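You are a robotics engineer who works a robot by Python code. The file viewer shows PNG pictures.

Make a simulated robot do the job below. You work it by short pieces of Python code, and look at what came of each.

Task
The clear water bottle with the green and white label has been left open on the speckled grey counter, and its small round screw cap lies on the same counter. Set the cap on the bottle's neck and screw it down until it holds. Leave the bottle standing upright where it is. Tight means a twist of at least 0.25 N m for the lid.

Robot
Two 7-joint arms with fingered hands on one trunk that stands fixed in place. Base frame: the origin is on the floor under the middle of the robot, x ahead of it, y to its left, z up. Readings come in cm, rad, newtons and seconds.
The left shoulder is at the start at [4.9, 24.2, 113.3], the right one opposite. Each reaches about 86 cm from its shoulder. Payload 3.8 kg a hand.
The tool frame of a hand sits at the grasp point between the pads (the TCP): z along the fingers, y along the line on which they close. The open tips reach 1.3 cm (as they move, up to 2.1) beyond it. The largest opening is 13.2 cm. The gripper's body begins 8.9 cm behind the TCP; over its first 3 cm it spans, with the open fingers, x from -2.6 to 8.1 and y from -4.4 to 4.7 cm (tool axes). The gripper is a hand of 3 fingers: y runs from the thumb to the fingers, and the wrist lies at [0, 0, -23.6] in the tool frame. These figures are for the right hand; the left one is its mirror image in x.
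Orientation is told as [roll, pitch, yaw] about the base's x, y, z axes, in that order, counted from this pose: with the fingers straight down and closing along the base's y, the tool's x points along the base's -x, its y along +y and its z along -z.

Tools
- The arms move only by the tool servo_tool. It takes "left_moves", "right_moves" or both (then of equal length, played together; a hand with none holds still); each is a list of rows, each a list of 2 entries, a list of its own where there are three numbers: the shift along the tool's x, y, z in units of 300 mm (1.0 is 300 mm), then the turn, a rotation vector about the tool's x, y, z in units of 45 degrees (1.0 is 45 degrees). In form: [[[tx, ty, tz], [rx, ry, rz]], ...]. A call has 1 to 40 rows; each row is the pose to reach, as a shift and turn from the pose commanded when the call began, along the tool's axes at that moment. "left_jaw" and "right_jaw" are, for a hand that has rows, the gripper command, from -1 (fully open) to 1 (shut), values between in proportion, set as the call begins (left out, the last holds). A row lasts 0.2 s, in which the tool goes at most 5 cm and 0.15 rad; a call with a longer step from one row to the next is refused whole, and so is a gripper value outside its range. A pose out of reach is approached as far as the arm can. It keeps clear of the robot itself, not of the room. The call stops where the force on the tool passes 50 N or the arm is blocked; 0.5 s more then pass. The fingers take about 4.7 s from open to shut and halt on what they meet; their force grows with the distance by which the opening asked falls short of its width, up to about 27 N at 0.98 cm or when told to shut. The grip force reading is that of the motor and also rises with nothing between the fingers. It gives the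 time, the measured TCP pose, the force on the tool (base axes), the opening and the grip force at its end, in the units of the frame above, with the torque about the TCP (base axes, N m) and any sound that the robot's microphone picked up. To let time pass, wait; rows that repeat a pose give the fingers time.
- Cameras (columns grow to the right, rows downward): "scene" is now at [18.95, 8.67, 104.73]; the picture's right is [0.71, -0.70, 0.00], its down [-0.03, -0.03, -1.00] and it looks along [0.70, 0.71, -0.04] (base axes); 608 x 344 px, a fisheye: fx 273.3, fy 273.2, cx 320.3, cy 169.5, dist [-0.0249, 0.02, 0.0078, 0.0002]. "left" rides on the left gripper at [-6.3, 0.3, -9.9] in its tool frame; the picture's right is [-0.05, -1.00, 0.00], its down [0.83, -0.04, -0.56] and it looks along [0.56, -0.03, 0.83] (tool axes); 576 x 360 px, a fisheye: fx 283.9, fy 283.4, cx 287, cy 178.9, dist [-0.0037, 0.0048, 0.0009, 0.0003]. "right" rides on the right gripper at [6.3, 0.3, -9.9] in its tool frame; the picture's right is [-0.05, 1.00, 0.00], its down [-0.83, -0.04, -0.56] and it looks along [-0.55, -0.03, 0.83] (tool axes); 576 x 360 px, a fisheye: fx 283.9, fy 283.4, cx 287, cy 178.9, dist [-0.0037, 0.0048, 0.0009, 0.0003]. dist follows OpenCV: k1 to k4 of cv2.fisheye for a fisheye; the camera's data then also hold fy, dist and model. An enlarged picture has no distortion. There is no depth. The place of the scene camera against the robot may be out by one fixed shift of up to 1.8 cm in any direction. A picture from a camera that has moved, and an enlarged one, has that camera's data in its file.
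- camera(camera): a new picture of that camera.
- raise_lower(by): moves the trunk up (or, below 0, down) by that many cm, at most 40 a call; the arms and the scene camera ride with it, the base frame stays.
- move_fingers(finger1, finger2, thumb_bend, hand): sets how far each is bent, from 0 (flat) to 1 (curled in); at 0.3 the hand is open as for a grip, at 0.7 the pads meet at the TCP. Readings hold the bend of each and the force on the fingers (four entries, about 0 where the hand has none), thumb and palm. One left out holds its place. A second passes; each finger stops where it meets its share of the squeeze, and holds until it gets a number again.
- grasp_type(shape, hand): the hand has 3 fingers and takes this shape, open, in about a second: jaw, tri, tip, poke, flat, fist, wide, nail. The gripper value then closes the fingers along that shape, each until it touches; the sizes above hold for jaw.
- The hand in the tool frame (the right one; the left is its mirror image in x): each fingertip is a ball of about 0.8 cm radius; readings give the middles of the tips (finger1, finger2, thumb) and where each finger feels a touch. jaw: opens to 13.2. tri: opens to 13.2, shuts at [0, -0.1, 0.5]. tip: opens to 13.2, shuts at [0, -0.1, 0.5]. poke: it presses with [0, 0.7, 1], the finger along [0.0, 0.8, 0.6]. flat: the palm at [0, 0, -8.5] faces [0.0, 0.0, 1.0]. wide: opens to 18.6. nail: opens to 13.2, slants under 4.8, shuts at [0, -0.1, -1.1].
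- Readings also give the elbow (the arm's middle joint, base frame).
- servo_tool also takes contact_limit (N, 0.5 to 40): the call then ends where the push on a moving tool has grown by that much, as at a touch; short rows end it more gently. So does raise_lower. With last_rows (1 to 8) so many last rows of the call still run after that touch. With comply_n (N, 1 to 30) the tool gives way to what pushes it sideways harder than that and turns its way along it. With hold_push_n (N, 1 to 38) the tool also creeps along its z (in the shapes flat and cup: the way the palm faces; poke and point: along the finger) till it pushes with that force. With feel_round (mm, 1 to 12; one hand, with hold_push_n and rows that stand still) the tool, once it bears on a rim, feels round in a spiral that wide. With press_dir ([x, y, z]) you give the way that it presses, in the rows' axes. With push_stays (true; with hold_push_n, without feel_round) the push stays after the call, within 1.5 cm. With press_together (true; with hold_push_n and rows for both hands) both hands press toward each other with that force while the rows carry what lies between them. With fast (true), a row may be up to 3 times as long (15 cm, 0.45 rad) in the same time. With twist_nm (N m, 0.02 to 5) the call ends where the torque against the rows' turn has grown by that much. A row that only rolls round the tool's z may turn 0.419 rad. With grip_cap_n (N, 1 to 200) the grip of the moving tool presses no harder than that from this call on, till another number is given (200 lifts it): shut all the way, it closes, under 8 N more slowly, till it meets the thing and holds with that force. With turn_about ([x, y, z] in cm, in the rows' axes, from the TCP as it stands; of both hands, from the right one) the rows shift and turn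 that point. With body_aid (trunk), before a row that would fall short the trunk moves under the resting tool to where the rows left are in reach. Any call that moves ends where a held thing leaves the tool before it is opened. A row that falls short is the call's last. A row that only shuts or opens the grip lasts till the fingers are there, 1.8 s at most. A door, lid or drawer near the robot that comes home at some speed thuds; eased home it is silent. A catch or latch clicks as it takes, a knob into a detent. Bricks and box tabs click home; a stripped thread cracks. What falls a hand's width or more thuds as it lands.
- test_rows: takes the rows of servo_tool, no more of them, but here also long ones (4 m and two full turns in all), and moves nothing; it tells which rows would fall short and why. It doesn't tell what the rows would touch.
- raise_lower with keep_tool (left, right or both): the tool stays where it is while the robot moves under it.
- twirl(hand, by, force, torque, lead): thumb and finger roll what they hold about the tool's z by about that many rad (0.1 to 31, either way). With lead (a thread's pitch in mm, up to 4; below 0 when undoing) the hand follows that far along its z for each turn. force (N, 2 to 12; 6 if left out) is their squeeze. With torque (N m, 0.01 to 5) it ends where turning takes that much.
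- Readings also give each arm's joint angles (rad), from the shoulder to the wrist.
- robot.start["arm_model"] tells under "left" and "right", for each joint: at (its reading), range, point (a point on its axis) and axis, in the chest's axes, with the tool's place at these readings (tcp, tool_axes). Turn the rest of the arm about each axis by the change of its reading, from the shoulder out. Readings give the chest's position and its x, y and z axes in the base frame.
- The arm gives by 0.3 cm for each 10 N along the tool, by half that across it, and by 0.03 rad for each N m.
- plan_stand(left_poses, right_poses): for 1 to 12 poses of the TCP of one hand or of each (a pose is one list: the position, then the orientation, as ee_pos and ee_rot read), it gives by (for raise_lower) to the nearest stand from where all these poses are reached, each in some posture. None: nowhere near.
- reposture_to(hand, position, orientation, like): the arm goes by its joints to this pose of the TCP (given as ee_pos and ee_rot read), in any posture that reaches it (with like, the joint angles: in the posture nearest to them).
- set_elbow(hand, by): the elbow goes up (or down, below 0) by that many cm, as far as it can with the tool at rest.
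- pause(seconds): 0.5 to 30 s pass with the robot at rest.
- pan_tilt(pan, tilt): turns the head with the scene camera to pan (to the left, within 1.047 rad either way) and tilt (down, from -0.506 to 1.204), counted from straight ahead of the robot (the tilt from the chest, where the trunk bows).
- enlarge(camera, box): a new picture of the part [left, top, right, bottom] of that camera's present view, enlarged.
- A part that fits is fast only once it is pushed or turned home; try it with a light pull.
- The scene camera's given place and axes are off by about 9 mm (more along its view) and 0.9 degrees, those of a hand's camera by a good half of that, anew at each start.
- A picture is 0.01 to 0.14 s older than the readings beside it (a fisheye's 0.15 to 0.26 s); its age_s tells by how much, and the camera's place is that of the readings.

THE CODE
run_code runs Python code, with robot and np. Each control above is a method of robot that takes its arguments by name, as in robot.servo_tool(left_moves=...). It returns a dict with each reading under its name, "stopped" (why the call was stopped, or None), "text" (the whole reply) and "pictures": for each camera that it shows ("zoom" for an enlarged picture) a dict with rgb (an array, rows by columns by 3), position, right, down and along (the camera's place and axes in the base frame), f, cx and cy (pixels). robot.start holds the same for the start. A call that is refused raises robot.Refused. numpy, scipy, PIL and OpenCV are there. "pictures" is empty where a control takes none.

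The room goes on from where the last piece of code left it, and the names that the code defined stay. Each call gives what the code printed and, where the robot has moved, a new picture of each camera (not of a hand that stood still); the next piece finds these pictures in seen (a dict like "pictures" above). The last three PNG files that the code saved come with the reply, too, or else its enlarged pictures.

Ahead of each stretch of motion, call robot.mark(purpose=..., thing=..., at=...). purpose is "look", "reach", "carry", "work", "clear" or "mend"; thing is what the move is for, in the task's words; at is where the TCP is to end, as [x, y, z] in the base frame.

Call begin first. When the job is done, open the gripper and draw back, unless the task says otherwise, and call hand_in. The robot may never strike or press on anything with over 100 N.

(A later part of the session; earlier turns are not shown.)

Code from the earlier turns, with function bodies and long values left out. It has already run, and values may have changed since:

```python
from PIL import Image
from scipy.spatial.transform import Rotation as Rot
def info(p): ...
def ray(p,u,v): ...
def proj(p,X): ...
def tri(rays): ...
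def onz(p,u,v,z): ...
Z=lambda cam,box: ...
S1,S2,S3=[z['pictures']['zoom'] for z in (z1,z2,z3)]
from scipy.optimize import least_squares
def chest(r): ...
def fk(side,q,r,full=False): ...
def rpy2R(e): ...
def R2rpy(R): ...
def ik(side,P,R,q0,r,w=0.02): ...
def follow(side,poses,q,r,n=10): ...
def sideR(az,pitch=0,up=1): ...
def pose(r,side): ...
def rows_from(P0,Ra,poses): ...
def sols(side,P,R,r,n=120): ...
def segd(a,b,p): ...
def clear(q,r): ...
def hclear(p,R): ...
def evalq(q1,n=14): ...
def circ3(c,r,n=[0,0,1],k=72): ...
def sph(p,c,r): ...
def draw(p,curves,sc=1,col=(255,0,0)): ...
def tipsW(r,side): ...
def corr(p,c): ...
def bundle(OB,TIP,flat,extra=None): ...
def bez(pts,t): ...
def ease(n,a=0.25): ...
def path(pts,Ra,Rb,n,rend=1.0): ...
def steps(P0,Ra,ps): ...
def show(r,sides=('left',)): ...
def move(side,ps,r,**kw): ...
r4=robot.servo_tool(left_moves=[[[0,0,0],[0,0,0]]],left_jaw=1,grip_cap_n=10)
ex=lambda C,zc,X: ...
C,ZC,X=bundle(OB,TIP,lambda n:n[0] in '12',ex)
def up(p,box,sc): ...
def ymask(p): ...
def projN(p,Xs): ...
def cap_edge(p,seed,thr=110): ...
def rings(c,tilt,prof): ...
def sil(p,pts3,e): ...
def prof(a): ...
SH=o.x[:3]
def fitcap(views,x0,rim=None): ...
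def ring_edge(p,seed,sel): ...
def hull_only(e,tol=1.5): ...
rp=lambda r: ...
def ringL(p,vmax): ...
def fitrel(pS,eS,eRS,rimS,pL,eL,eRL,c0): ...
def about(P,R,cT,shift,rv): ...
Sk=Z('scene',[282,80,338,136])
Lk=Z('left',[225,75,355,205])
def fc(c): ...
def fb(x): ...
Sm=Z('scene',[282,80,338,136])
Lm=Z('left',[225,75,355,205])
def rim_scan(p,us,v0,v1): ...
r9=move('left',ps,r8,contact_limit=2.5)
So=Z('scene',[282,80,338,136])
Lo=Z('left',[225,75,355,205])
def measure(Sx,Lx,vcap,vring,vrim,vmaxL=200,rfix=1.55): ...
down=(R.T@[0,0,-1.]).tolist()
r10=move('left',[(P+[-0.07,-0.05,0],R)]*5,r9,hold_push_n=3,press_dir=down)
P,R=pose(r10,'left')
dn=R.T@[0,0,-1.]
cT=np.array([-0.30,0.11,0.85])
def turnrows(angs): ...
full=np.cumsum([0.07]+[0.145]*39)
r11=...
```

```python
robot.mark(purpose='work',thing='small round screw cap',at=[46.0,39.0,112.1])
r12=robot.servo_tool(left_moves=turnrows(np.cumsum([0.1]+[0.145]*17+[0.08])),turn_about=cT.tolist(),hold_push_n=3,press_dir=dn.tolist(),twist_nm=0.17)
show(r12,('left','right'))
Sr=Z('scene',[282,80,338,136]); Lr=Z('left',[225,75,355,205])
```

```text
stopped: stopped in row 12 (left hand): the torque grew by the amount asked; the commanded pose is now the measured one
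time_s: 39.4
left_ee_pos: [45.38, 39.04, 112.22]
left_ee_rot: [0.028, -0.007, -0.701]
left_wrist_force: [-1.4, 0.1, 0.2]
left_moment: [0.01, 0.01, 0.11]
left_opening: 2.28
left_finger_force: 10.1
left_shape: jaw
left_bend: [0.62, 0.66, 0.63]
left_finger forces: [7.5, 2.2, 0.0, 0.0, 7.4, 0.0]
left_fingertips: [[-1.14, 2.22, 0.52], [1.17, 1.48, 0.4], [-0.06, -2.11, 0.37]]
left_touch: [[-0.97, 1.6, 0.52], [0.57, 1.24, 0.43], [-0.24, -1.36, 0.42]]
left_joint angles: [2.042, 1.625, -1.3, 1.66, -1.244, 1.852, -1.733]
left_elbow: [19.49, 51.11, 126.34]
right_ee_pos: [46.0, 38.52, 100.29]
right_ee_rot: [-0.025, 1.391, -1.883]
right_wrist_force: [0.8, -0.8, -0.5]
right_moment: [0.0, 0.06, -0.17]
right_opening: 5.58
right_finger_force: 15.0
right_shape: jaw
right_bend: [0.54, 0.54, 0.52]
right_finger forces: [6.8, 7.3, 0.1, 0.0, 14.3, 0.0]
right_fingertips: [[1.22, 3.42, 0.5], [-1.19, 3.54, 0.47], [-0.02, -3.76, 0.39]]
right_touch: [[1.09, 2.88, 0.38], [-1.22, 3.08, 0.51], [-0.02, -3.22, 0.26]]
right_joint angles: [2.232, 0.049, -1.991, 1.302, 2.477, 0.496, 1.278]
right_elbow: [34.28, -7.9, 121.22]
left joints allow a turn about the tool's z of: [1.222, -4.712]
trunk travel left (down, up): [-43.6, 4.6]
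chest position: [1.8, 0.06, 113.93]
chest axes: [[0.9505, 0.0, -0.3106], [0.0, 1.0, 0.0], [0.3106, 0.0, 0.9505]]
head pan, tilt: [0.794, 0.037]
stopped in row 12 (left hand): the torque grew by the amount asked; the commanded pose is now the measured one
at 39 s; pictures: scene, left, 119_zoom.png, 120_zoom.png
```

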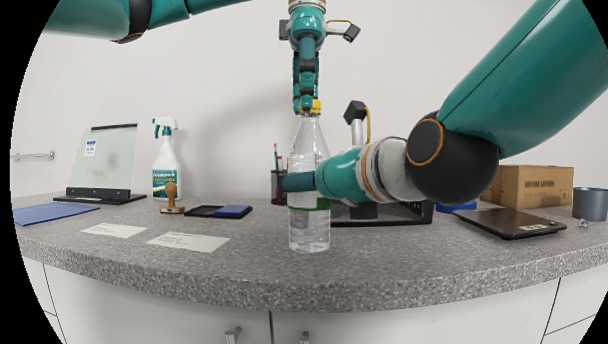

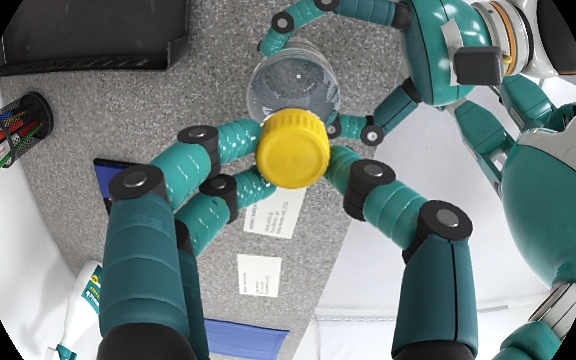

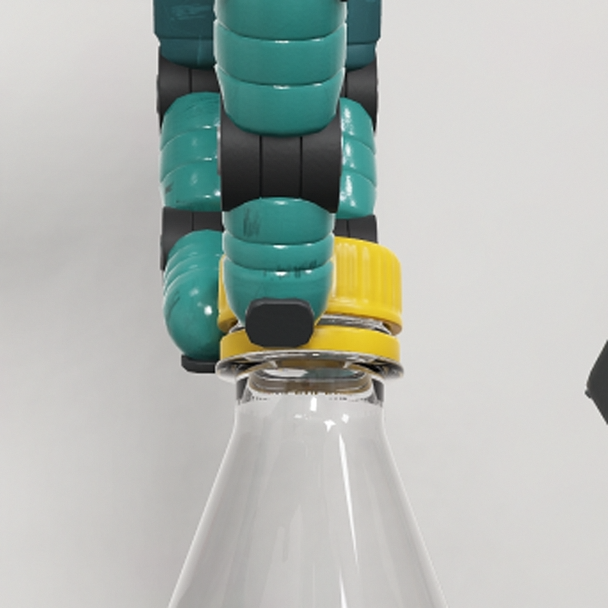

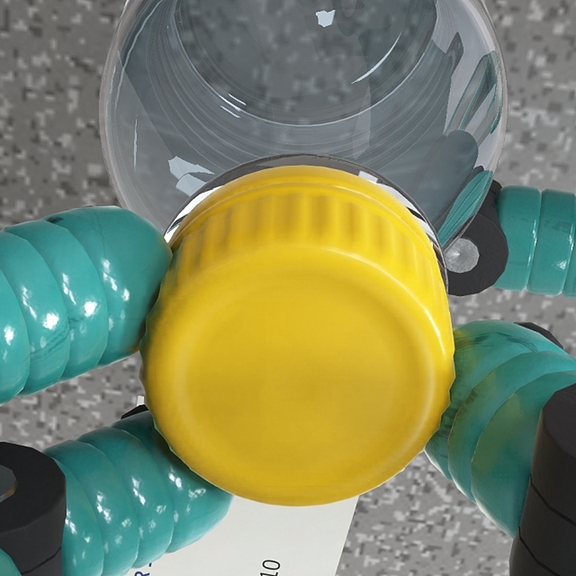

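```python
def capInTool(Lx,r,vmin=270):
    pL=corr(Lx,C['left']); e=cap_edge(Lx,(295,380,0)); lo=e[e[:,1]>vmin]; hi=hull_only(e); hi=hi[hi[:,1]<hi[:,1].min()+45]
    P,R=pose(r,'left')
    o=least_squares(lambda x:np.r_[sil(pL,rings(x[:3],[0,0],prof(SH)),lo),sil(pL,rings(x[:3]-[0,0,x[3]],[0,0],rp(1.55)),hi),(x[3]-0.17)/0.002],np.r_[P-[0,0,0.9],0.17],loss='soft_l1')
    cT=R.T@(o.x[:3]-np.array(Lx['position']))+[-6.27,0.33,-9.92]
    print(o.x.round(2),np.sqrt(np.mean(o.fun**2)).round(2),'cap bottom in tool',cT.round(2)); return cT
def tipcentre(r):
    T=np.array(r['left_fingertips'])[:,:2]
    o=least_squares(lambda x:np.linalg.norm(T-x[:2],axis=1)-x[2],[0,0,2.2]); return o.x.round(2)
c12=capInTool(Lr,r12); print(tipcentre(r12),tipcentre(r11),tipcentre(r4))
P,R=pose(r12,'left'); print(R.T@[0,0,-1.],dn)
Image.fromarray(up(Sr,(170,190,440,420),4)).save('a.png')
```

```text
[ 45.88  38.75 111.41   0.12] 1.35 cap bottom in tool [-0.56  0.07  0.8 ]
[-0.56  0.07  2.23] [-0.29  0.1   2.22] [-0.14  0.14  2.25]
[ 0.00699994 -0.02799566  0.99958354] [ 0.01199971 -0.02999334  0.99947807]
at 39 s; pictures: a.png
```

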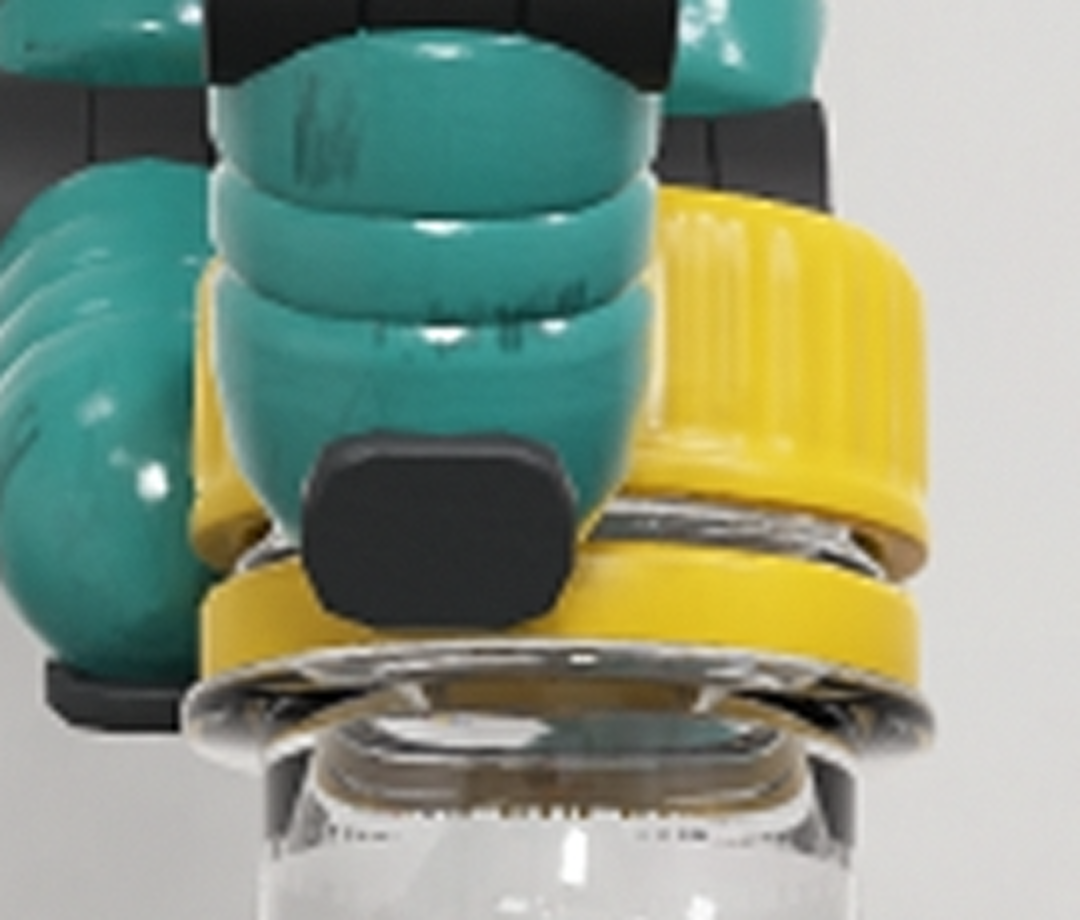

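```python
cw=P+R@np.array([-0.56,0.07,0.8])+np.array([-0.71,0.70,0])*0.04
cT2=np.array([0.03,0.13,1.17]); R2=rpy2R([0,0,0.5])
rv=Rot.from_matrix(R2@R.T).as_rotvec()
ps=[(P,R)]*2
for u in ease(11,0.2):
    Ru=Rot.from_rotvec(rv*u).as_matrix()@R; w=min(1,u*2.2+0.1)
    c=(R.T@(cw-P))*(1-w)+cT2*w
    ps.append((cw-Ru@c,Ru))
print(steps(P,R,ps))
robot.mark(purpose='reach',thing='small round screw cap',at=np.round(ps[-1][0],1).tolist())
r13=move('left',ps,r12,left_jaw=0.4); show(r13,('left','right'))
Ss=Z('scene',[282,80,338,136]); Ls=Z('left',[225,75,355,205])
c13=capInTool(Ls,r13)
```

```text
(np.float64(0.19), 0.136)
stopped: None
time_s: 43.1
left_ee_pos: [45.98, 38.75, 112.58]
left_ee_rot: [0.002, -0.002, 0.499]
left_wrist_force: [-0.1, -0.8, 0.2]
left_moment: [0.03, 0.02, -0.02]
left_opening: 3.91
left_finger_force: 0.0
left_shape: jaw
left_bend: [0.58, 0.58, 0.58]
left_finger forces: [0.0, 0.0, 0.0, 0.0, 0.0, 0.0]
left_fingertips: [[-1.08, 2.78, 0.52], [1.24, 2.67, 0.49], [0.04, -2.92, 0.38]]
left_joint angles: [2.086, 1.593, -1.351, 1.607, -1.222, 1.861, -0.548]
left_elbow: [20.14, 50.34, 126.91]
right_ee_pos: [45.97, 38.51, 100.29]
right_ee_rot: [-0.018, 1.392, -1.869]
right_wrist_force: [0.0, 0.6, -0.5]
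right_moment: [-0.03, 0.0, 0.0]
right_opening: 5.58
right_finger_force: 15.2
right_shape: jaw
right_bend: [0.54, 0.54, 0.52]
right_finger forces: [6.6, 7.0, 0.0, 0.0, 14.3, 0.0]
right_fingertips: [[1.22, 3.42, 0.5], [-1.19, 3.54, 0.47], [-0.02, -3.76, 0.39]]
right_touch: [[1.11, 2.92, 0.41], [-1.18, 2.97, 0.55], [-0.02, -3.2, 0.24]]
right_joint angles: [2.227, 0.051, -1.988, 1.3, 2.464, 0.49, 1.281]
right_elbow: [33.94, -8.12, 121.2]
left joints allow a turn about the tool's z of: [2.443, -3.491]
trunk travel left (down, up): [-43.6, 4.6]
chest position: [1.78, 0.06, 113.95]
chest axes: [[0.9508, 0.0, -0.3098], [0.0, 1.0, 0.0], [0.3098, 0.0, 0.9508]]
head pan, tilt: [0.794, 0.037]
[ 45.74  38.9  111.45   0.17] 2.98 cap bottom in tool [0.1  0.2  1.15]
at 43 s; pictures: scene, left, 123_zoom.png, 124_zoom.png
```

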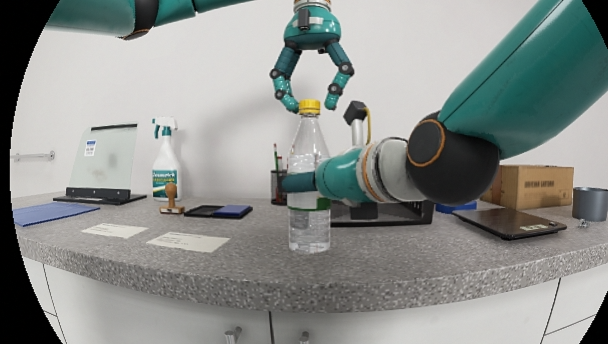

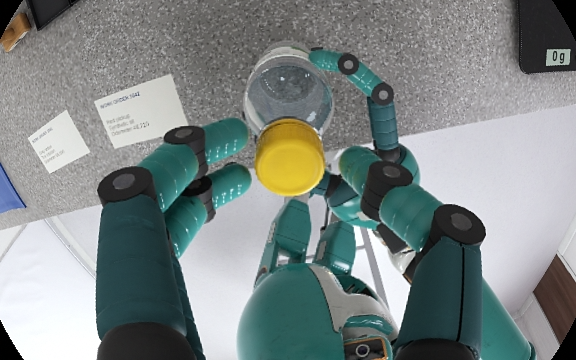

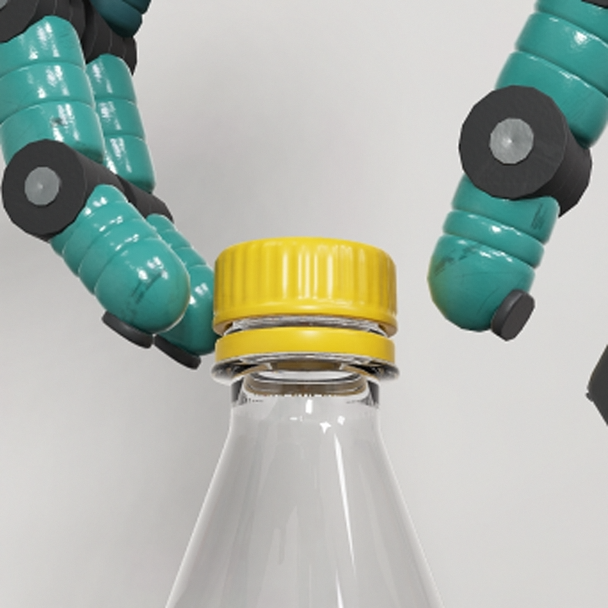

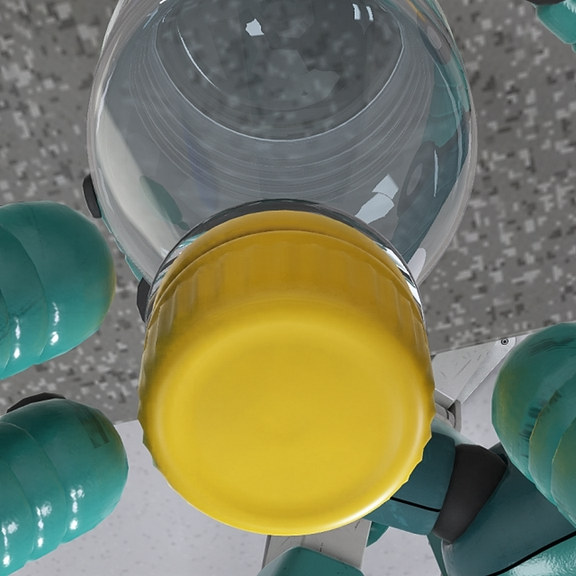

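```python
robot.mark(purpose='reach',thing='small round screw cap',at=r13['left_ee_pos'])
r14=robot.servo_tool(left_moves=[[[0,0,0],[0,0,0]]],left_jaw=1,grip_cap_n=26); show(r14,('left','right'))
St=Z('scene',[282,80,338,136]); Lt_=Z('left',[225,75,355,205]); Rt_=Z('right',[190,130,400,300])
print(tipcentre(r14))
```

```text
stopped: None
time_s: 45.4
left_ee_pos: [45.97, 38.71, 112.55]
left_ee_rot: [0.003, 0.001, 0.495]
left_wrist_force: [0.7, 1.3, 0.4]
left_mean force: [-0.12, 0.21, 0.2]
left_moment: [0.07, 0.05, -0.02]
left_opening: 2.36
left_finger_force: 25.5
left_shape: jaw
left_bend: [0.64, 0.63, 0.63]
left_finger forces: [12.2, 12.9, 0.1, 0.1, 23.5, 0.1]
left_fingertips: [[-1.07, 1.91, 0.45], [1.24, 1.97, 0.49], [0.03, -1.98, 0.36]]
left_touch: [[-0.85, 1.49, 0.39], [0.92, 1.54, 0.45], [0.03, -1.32, 0.34]]
left_joint angles: [2.086, 1.592, -1.351, 1.611, -1.222, 1.862, -0.548]
left_elbow: [20.39, 50.43, 126.71]
right_ee_pos: [46.02, 38.51, 100.3]
right_ee_rot: [-0.01, 1.391, -1.864]
right_wrist_force: [0.3, -0.4, -0.4]
right_mean force: [-0.33, -0.01, 0.06]
right_moment: [-0.02, -0.07, 0.03]
right_opening: 5.58
right_finger_force: 14.6
right_shape: jaw
right_bend: [0.54, 0.54, 0.52]
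right_finger forces: [6.7, 7.6, 0.1, 0.0, 13.9, 0.1]
right_fingertips: [[1.22, 3.42, 0.5], [-1.19, 3.54, 0.47], [-0.02, -3.76, 0.39]]
right_touch: [[1.07, 2.93, 0.42], [-1.19, 3.01, 0.49], [0.04, -3.26, 0.14]]
right_joint angles: [2.227, 0.052, -1.988, 1.3, 2.463, 0.49, 1.281]
right_elbow: [34.09, -7.95, 121.65]
left joints allow a turn about the tool's z of: [2.443, -3.491]
trunk travel left (down, up): [-43.6, 4.6]
chest position: [1.82, 0.08, 113.95]
chest axes: [[0.9507, -0.0001, -0.3102], [0.0, 1.0, -0.0002], [0.3102, 0.0002, 0.9507]]
head pan, tilt: [0.794, 0.037]
[0.13 0.15 2.13]
at 45 s; pictures: scene, left, 127_zoom.png, 128_zoom.png, 129_zoom.png
```

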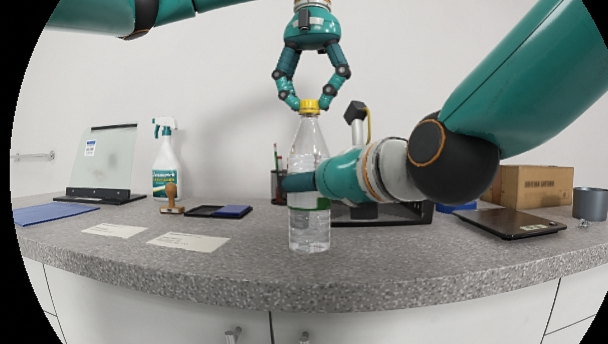

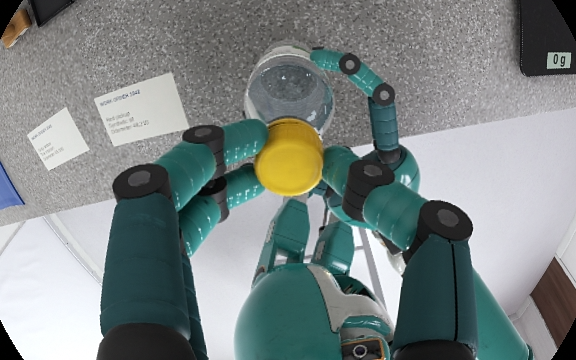

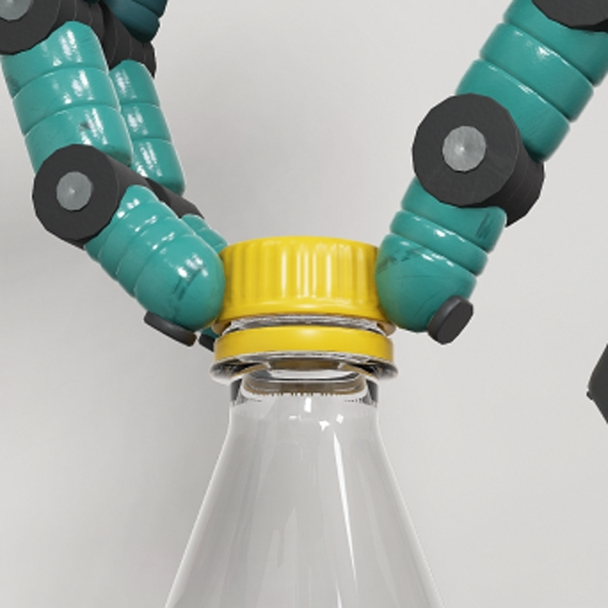

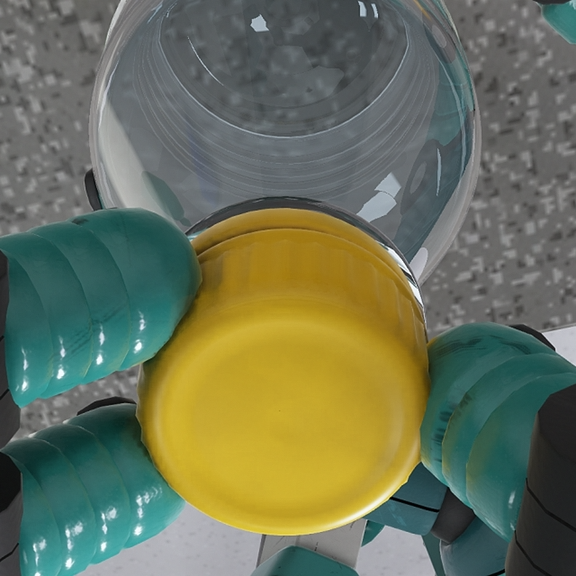

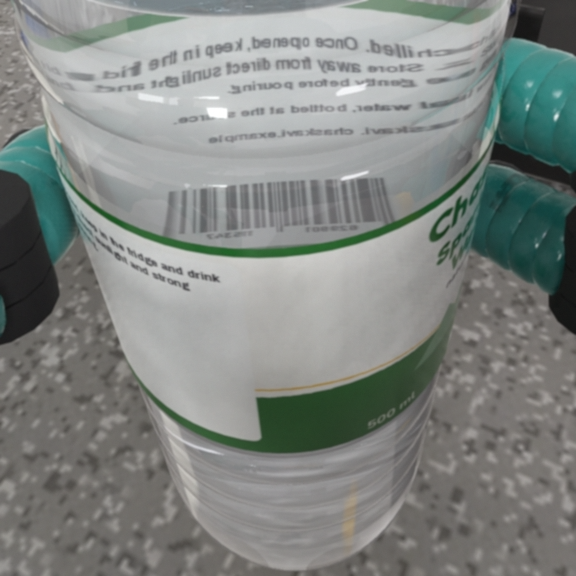

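```python
dn=np.array([0,0,1.]); cT=np.array([0.12,0.16,1.15])
robot.mark(purpose='work',thing='small round screw cap',at=r14['left_ee_pos'])
r15=robot.servo_tool(left_moves=turnrows(np.arange(1,13)*0.04),turn_about=cT.tolist(),hold_push_n=2,twist_nm=0.36)
show(r15,('left','right'))
Su=Z('scene',[282,80,338,136]); Lu=Z('left',[225,75,355,205]); Ru_=Z('right',[190,130,400,300])
print(tipcentre(r15))
```

```text
stopped: stopped in row 10 (left hand): the torque grew by the amount asked; the commanded pose is now the measured one
time_s: 49.9
left_ee_pos: [45.88, 38.55, 112.46]
left_ee_rot: [0.008, 0.0, 0.16]
left_wrist_force: [0.2, 0.9, -0.3]
left_moment: [0.04, 0.04, 0.3]
left_opening: 2.34
left_finger_force: 26.2
left_shape: jaw
left_bend: [0.63, 0.64, 0.63]
left_finger forces: [11.2, 15.8, 0.0, 0.0, 25.7, 0.0]
left_fingertips: [[-1.07, 1.91, 0.45], [1.15, 1.93, 0.49], [0.03, -1.98, 0.36]]
left_touch: [[-0.92, 1.53, 0.51], [0.91, 1.54, 0.48], [0.05, -1.35, 0.27]]
left_joint angles: [2.054, 1.59, -1.311, 1.616, -1.23, 1.871, -0.876]
left_elbow: [20.29, 50.5, 126.66]
right_ee_pos: [45.95, 38.43, 100.39]
right_ee_rot: [-0.016, 1.392, -1.888]
right_wrist_force: [-1.7, -0.6, -0.7]
right_moment: [-0.01, -0.02, -0.27]
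right_opening: 5.59
right_finger_force: 14.9
right_shape: jaw
right_bend: [0.55, 0.54, 0.52]
right_finger forces: [6.3, 6.0, 0.0, 0.0, 15.3, 0.0]
right_fingertips: [[1.13, 3.34, 0.49], [-1.13, 3.41, 0.54], [0.02, -3.92, 0.39]]
right_touch: [[1.16, 2.81, 0.4], [-1.15, 2.88, 0.25], [-0.01, -3.35, 0.19]]
right_joint angles: [2.243, 0.044, -2.002, 1.309, 2.513, 0.511, 1.262]
right_elbow: [34.03, -7.66, 121.78]
left joints allow a turn about the tool's z of: [2.094, -3.84]
trunk travel left (down, up): [-43.6, 4.6]
chest position: [1.78, 0.06, 113.95]
chest axes: [[0.9508, 0.0, -0.3098], [0.0, 1.0, 0.0], [0.3098, 0.0, 0.9508]]
head pan, tilt: [0.794, 0.037]
stopped in row 10 (left hand): the torque grew by the amount asked; the commanded pose is now the measured one
[0.06 0.13 2.11]
at 50 s; pictures: scene, left, 132_zoom.png, 133_zoom.png, 134_zoom.png
```

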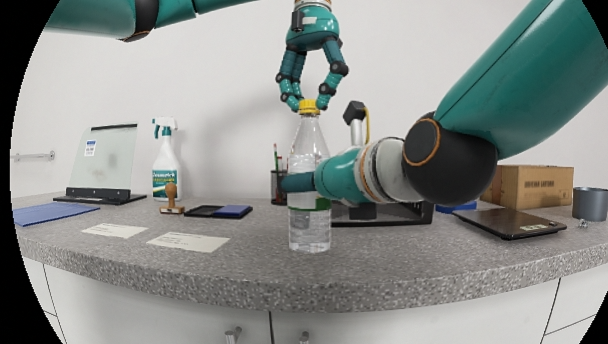

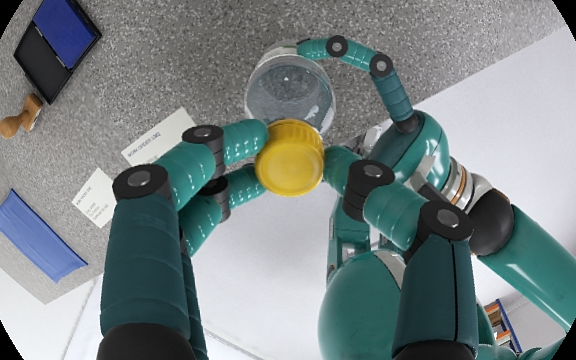

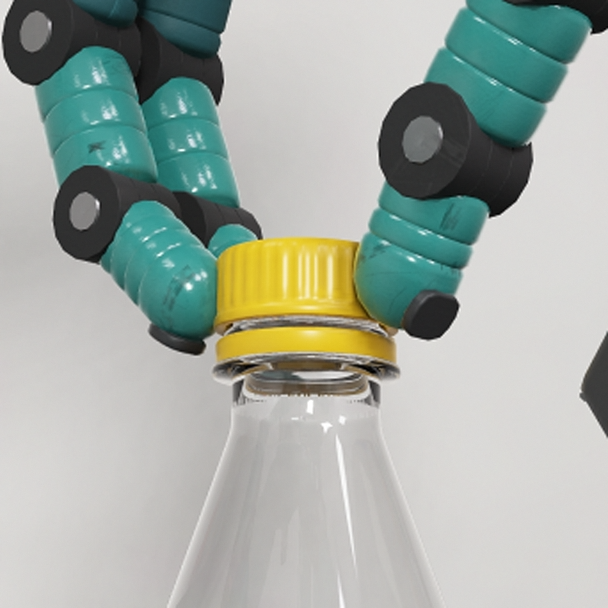

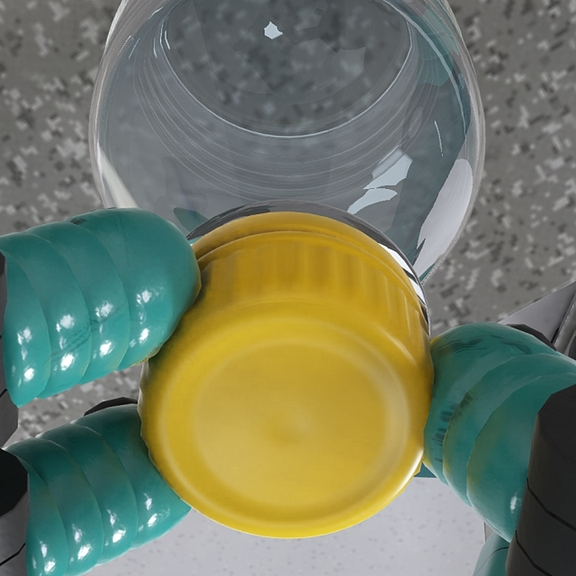

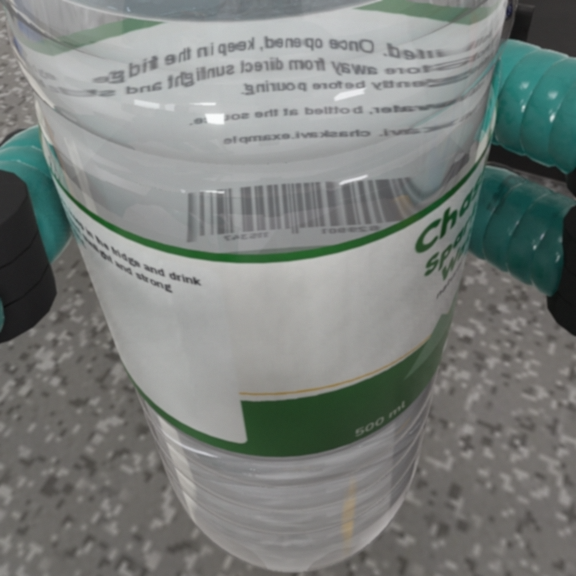

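```python
robot.mark(purpose='work',thing='small round screw cap',at=r15['left_ee_pos'])
r16=robot.servo_tool(left_moves=turnrows(np.arange(1,4)*0.03),turn_about=cT.tolist(),twist_nm=0.13)
show(r16,('left','right'))
Sv=Z('scene',[282,80,338,136]); Sw=Z('scene',[250,85,400,260])
print(tipcentre(r16))
```

```text
stopped: None
time_s: 51.3
left_ee_pos: [45.89, 38.53, 112.45]
left_ee_rot: [0.01, -0.004, 0.078]
left_wrist_force: [0.4, -0.4, 2.2]
left_moment: [0.08, 0.01, 0.37]
left_opening: 2.34
left_finger_force: 26.5
left_shape: jaw
left_bend: [0.63, 0.64, 0.63]
left_finger forces: [10.5, 17.3, 0.0, 0.0, 26.5, 0.1]
left_fingertips: [[-1.07, 1.91, 0.45], [1.15, 1.93, 0.49], [0.03, -1.98, 0.36]]
left_touch: [[-0.77, 1.47, 0.53], [0.94, 1.52, 0.5], [-0.02, -1.35, 0.22]]
left_joint angles: [2.047, 1.59, -1.302, 1.62, -1.236, 1.871, -0.956]
left_elbow: [20.25, 50.65, 126.57]
right_ee_pos: [45.97, 38.45, 100.39]
right_ee_rot: [-0.018, 1.393, -1.892]
right_wrist_force: [-0.2, 1.1, 0.3]
right_moment: [0.0, 0.03, -0.37]
right_opening: 5.55
right_finger_force: 15.3
right_shape: jaw
right_bend: [0.55, 0.54, 0.52]
right_finger forces: [6.2, 6.0, 0.1, 0.0, 15.9, 0.0]
right_fingertips: [[1.13, 3.34, 0.49], [-1.13, 3.41, 0.54], [0.02, -3.92, 0.39]]
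right_touch: [[1.07, 2.87, 0.36], [-1.21, 2.87, 0.39], [-0.03, -3.3, 0.12]]
right_joint angles: [2.243, 0.042, -2.004, 1.307, 2.519, 0.513, 1.26]
right_elbow: [33.46, -7.54, 121.83]
left joints allow a turn about the tool's z of: [1.92, -4.014]
trunk travel left (down, up): [-43.6, 4.6]
chest position: [1.78, 0.06, 113.96]
chest axes: [[0.9508, 0.0, -0.3097], [0.0, 1.0, 0.0], [0.3097, 0.0, 0.9508]]
head pan, tilt: [0.794, 0.037]
[0.06 0.13 2.11]
at 51 s; pictures: scene, left, 137_zoom.png, 138_zoom.png
```

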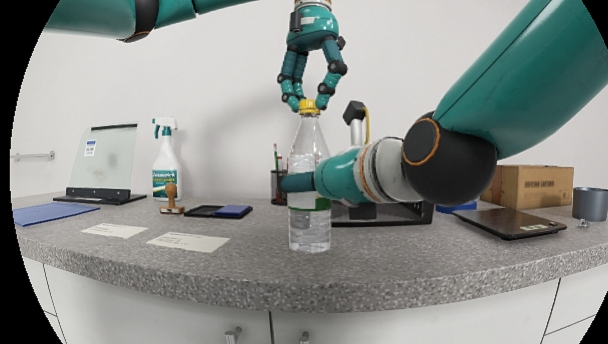

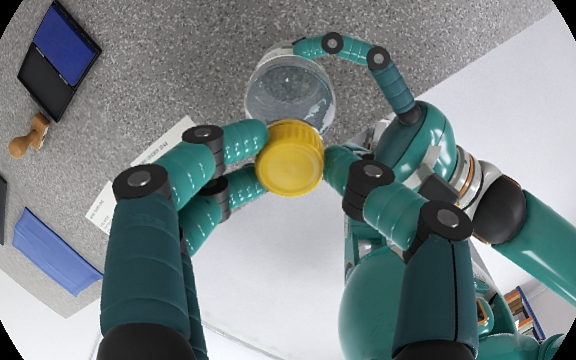

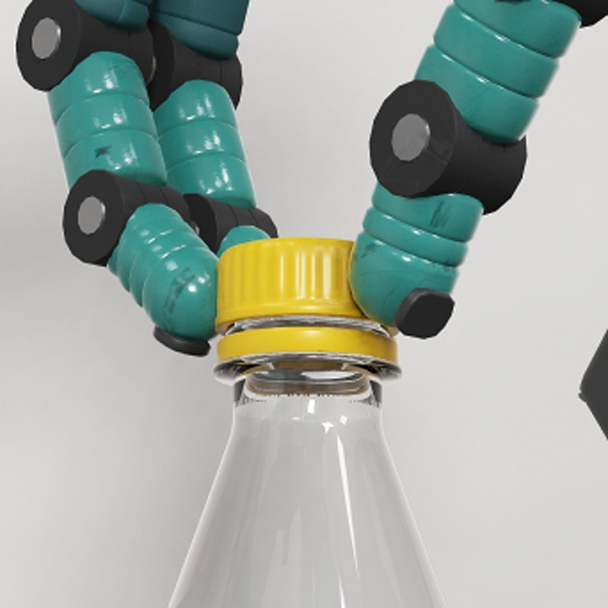

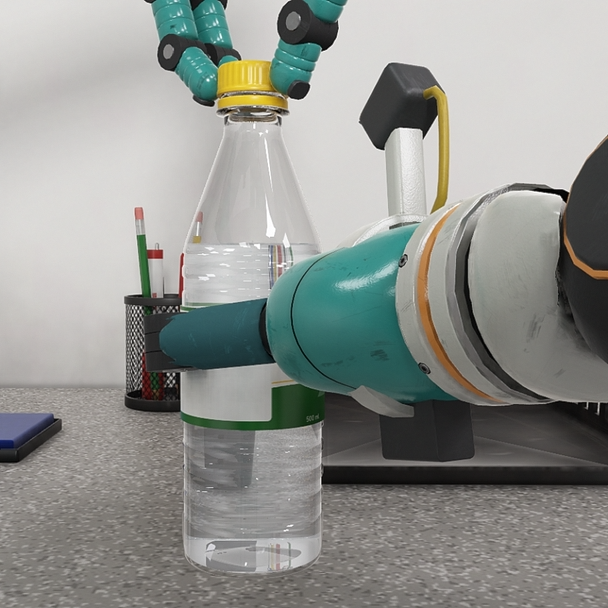

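```python
robot.mark(purpose='work',thing='small round screw cap',at=(np.array(r16['left_ee_pos'])+[0,0,0.2]).round(2).tolist())
r17=robot.servo_tool(left_moves=[[[0,0,-0.2/30],[0,0,0]]]*3)
for k in ('stopped','left_ee_pos','left_wrist_force','left_mean force','left_moment','right_mean force','right_moment','left_fingertips'): print(k,r17.get(k))
Sx=Z('scene',[282,80,338,136])
P,R=pose(r17,'left')
Pe=P+[-3,-1,9.5]
psL=[(P,R)]*4+path([P,P+[0,0,6],Pe],R,R,9)
print(robot.test_rows(left_moves=rows_from(P,R,psL))['text'])
Pr,Rr=pose(r17,'right')
psR=[(Pr,Rr)]*5+path([Pr,Pr-Rr[:,2]*16],Rr,Rr,10)
print(robot.test_rows(right_moves=rows_from(Pr,Rr,psR))['text'])
```

```text
stopped None
left_ee_pos [45.89, 38.55, 112.48]
left_wrist_force [0.0, 0.3, 0.3]
left_mean force [0.17, -0.63, 0.13]
left_moment [0.03, 0.04, 0.41]
right_mean force [-1.38, 0.48, 0.38]
right_moment [0.01, -0.02, -0.37]
left_fingertips [[-1.07, 1.91, 0.45], [1.15, 1.93, 0.49], [0.03, -1.98, 0.36]]
every row is in reach
left fingertips at the last pose, as now bent (base frame): [[44.0, 39.7, 121.6], [41.6, 39.5, 121.5], [43.0, 35.8, 121.7]]
every row is in reach
right fingertips at the last pose, as now bent (base frame): [[44.8, 23.2, 104.3], [44.8, 22.8, 101.9], [37.9, 25.0, 103.2]]
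at 52 s; pictures: scene, 141_zoom.png
```

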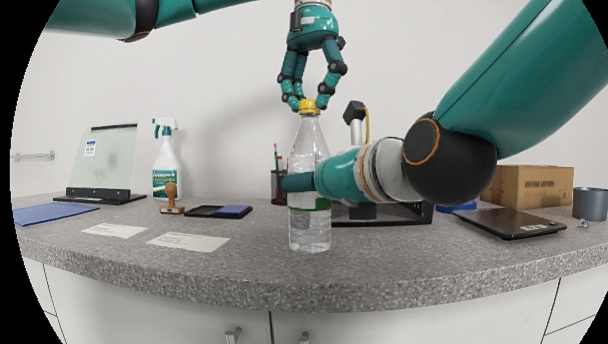

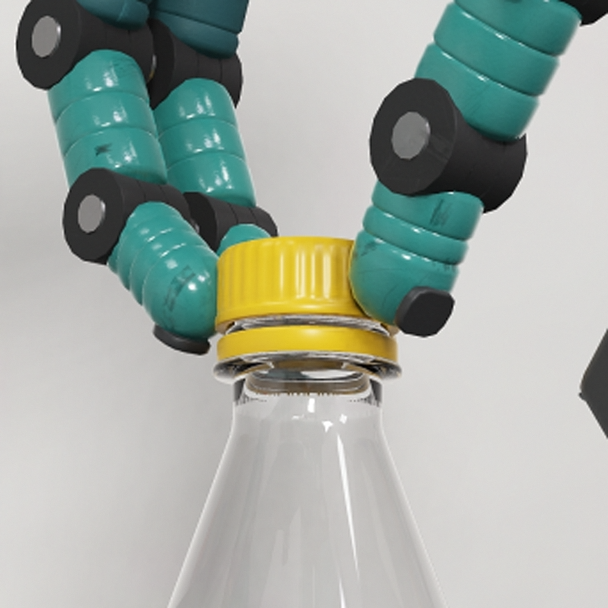

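```python
robot.mark(purpose='work',thing='small round screw cap',at=(np.array(r17['left_ee_pos'])+[0,0,0.2]).round(2).tolist())
r18=robot.servo_tool(left_moves=[[[0,0,-0.28/30],[0,0,0]]]*3)
for k in ('stopped','left_ee_pos','left_wrist_force','left_mean force','left_moment','right_mean force','right_moment','left_fingertips'): print(k,r18.get(k))
Sx=Z('scene',[282,80,338,136])
```

```text
stopped None
left_ee_pos [45.99, 38.65, 112.53]
left_wrist_force [0.9, 0.4, -4.1]
left_mean force [0.45, -0.01, -4.0]
left_moment [0.02, 0.0, 0.37]
right_mean force [-0.42, -0.37, 2.24]
right_moment [0.0, -0.04, -0.37]
left_fingertips [[-1.07, 1.91, 0.45], [1.15, 1.93, 0.49], [0.03, -1.98, 0.36]]
at 53 s; pictures: scene, 146_zoom.png
```

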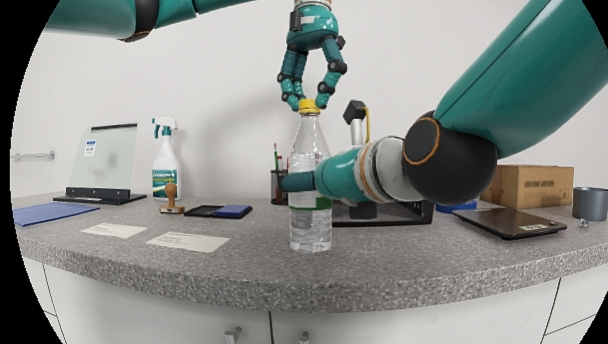

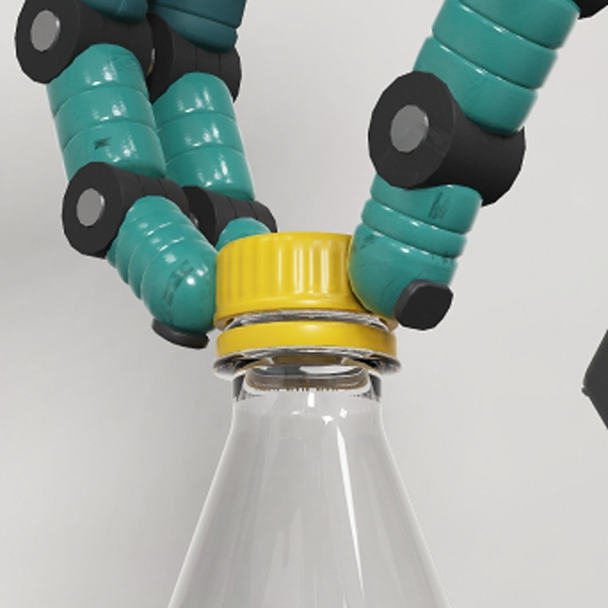

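```python
P,R=pose(r18,'left'); Pd=P-[0,0,0.25]; Pe=P+[-3,-1,9.3]
psL=[(Pd,R)]*4+path([Pd,P+[0,0,6],Pe],R,R,10)
assert 'every row' in robot.test_rows(left_moves=rows_from(P,R,psL))['text']
robot.mark(purpose='clear',thing='small round screw cap',at=np.round(Pe,1).tolist())
r19=move('left',psL,r18,left_jaw=-1); show(r19,('left','right'))
Sy=Z('scene',[250,90,370,260])
```

```text
stopped: None
time_s: 56.0
left_ee_pos: [42.9, 37.68, 122.16]
left_ee_rot: [0.007, -0.003, 0.064]
left_wrist_force: [0.1, 0.1, 0.2]
left_moment: [-0.01, -0.02, 0.04]
left_opening: 13.06
left_finger_force: 0.1
left_shape: jaw
left_bend: [0.3, 0.3, 0.31]
left_finger forces: [0.0, 0.1, 0.0, 0.1, 0.0, 0.0]
left_fingertips: [[-1.22, 7.4, 0.45], [1.17, 7.41, 0.52], [0.0, -7.46, 0.43]]
left_joint angles: [2.529, 1.555, -1.637, 1.504, -1.103, 2.012, -0.981]
left_elbow: [19.03, 48.59, 131.76]
right_ee_pos: [46.05, 38.69, 100.44]
right_ee_rot: [-0.017, 1.391, -1.881]
right_wrist_force: [1.2, 0.1, 0.1]
right_moment: [-0.02, -0.03, -0.01]
right_opening: 5.53
right_finger_force: 15.2
right_shape: jaw
right_bend: [0.54, 0.54, 0.53]
right_finger forces: [7.6, 6.7, 0.0, 0.0, 13.0, 0.1]
right_fingertips: [[1.19, 3.39, 0.49], [-1.24, 3.55, 0.47], [0.01, -3.88, 0.39]]
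right_touch: [[1.11, 2.83, 0.39], [-1.16, 2.94, 0.4], [0.08, -3.2, 0.16]]
right_joint angles: [2.234, 0.047, -1.995, 1.304, 2.489, 0.501, 1.271]
right_elbow: [34.06, -7.86, 121.25]
left joints allow a turn about the tool's z of: [1.92, -4.014]
trunk travel left (down, up): [-43.6, 4.6]
chest position: [1.79, 0.06, 113.97]
chest axes: [[0.9509, 0.0, -0.3094], [0.0, 1.0, 0.0], [0.3094, 0.0, 0.9509]]
head pan, tilt: [0.794, 0.037]
at 56 s; pictures: scene, left, 150_zoom.png
```

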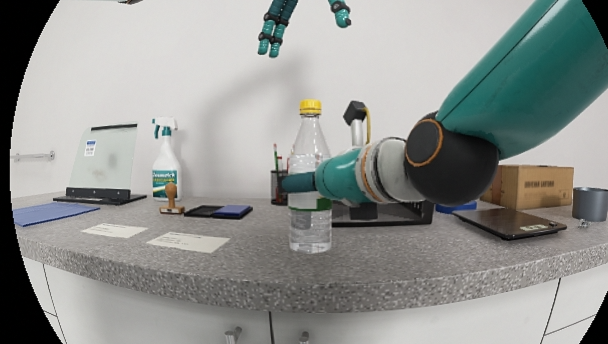

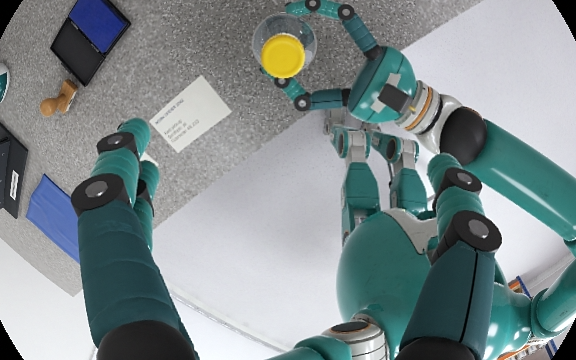

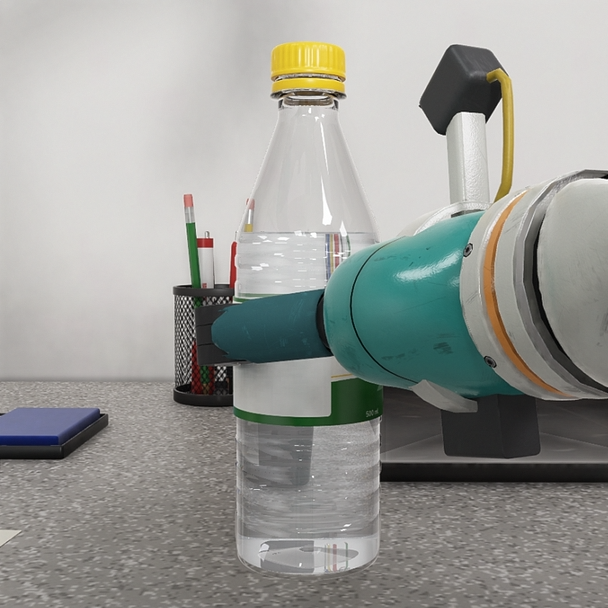

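```python
Pr,Rr=pose(r19,'right')
psR=[(Pr,Rr)]*4+path([Pr,Pr-Rr[:,2]*16],Rr,Rr,11)
assert 'every row' in robot.test_rows(right_moves=rows_from(Pr,Rr,psR))['text']
robot.mark(purpose='clear',thing='clear water bottle',at=np.round(psR[-1][0],1).tolist())
r20=move('right',psR,r19,right_jaw=-1); show(r20,('right',))
Sz=Z('scene',[250,90,370,260]); Sz2=Z('scene',[280,92,340,132])
Image.fromarray(np.hstack([S1['rgb'],Sz['rgb'],Sz2['rgb']])).save('final.png')
```

```text
stopped: None
time_s: 60.7
right_ee_pos: [41.53, 23.49, 103.06]
right_ee_rot: [-0.017, 1.391, -1.881]
right_wrist_force: [-1.0, 0.0, 0.4]
right_moment: [0.04, 0.0, -0.03]
right_opening: 13.15
right_finger_force: 0.0
right_shape: jaw
right_bend: [0.3, 0.3, 0.31]
right_finger forces: [0.1, 0.0, 0.1, 0.0, 0.1, 0.0]
right_fingertips: [[1.25, 7.43, 0.59], [-1.21, 7.37, 0.6], [-0.14, -7.55, 0.37]]
right_joint angles: [2.356, 0.459, -2.096, 1.991, 2.51, 0.773, 1.138]
right_elbow: [35.48, -19.24, 129.24]
right joints allow a turn about the tool's z of: [2.618, -4.712]
trunk travel left (down, up): [-43.6, 4.6]
chest position: [1.79, 0.06, 113.96]
chest axes: [[0.9508, 0.0, -0.3098], [0.0, 1.0, 0.0], [0.3098, 0.0, 0.9508]]
head pan, tilt: [0.794, 0.037]
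at 61 s; pictures: scene, right, final.png
```

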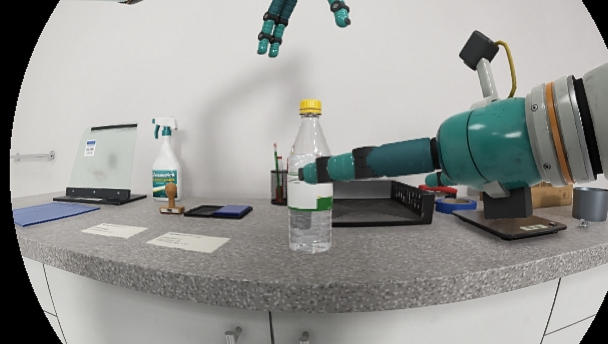

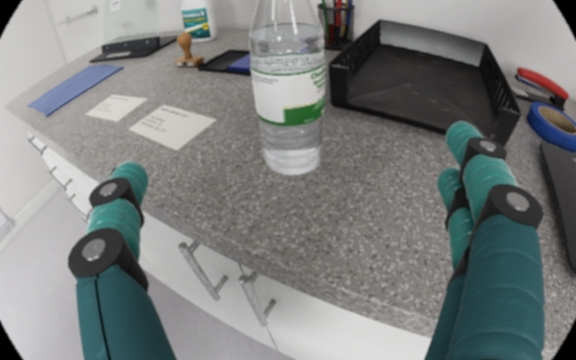

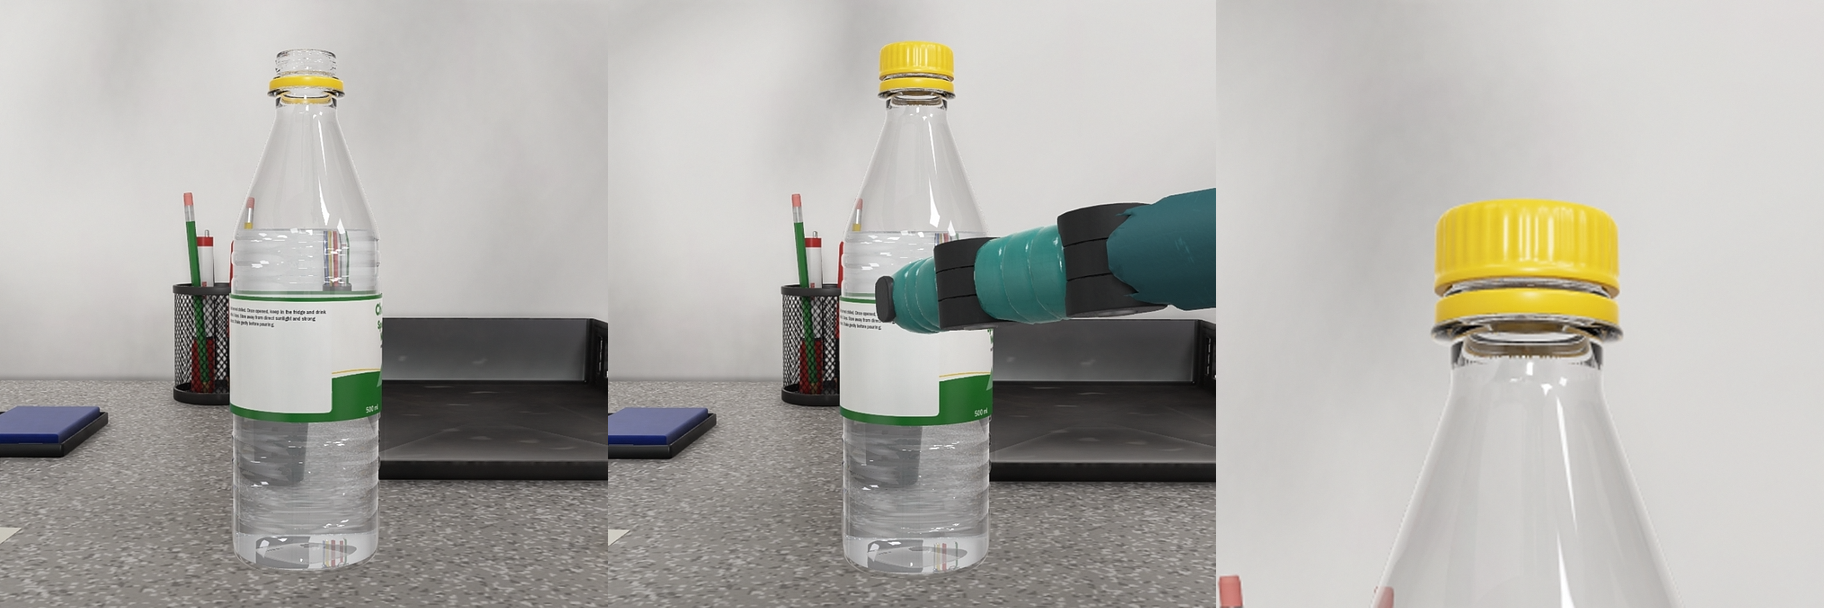

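Request:
hand_in()

```text
Handed in.
```

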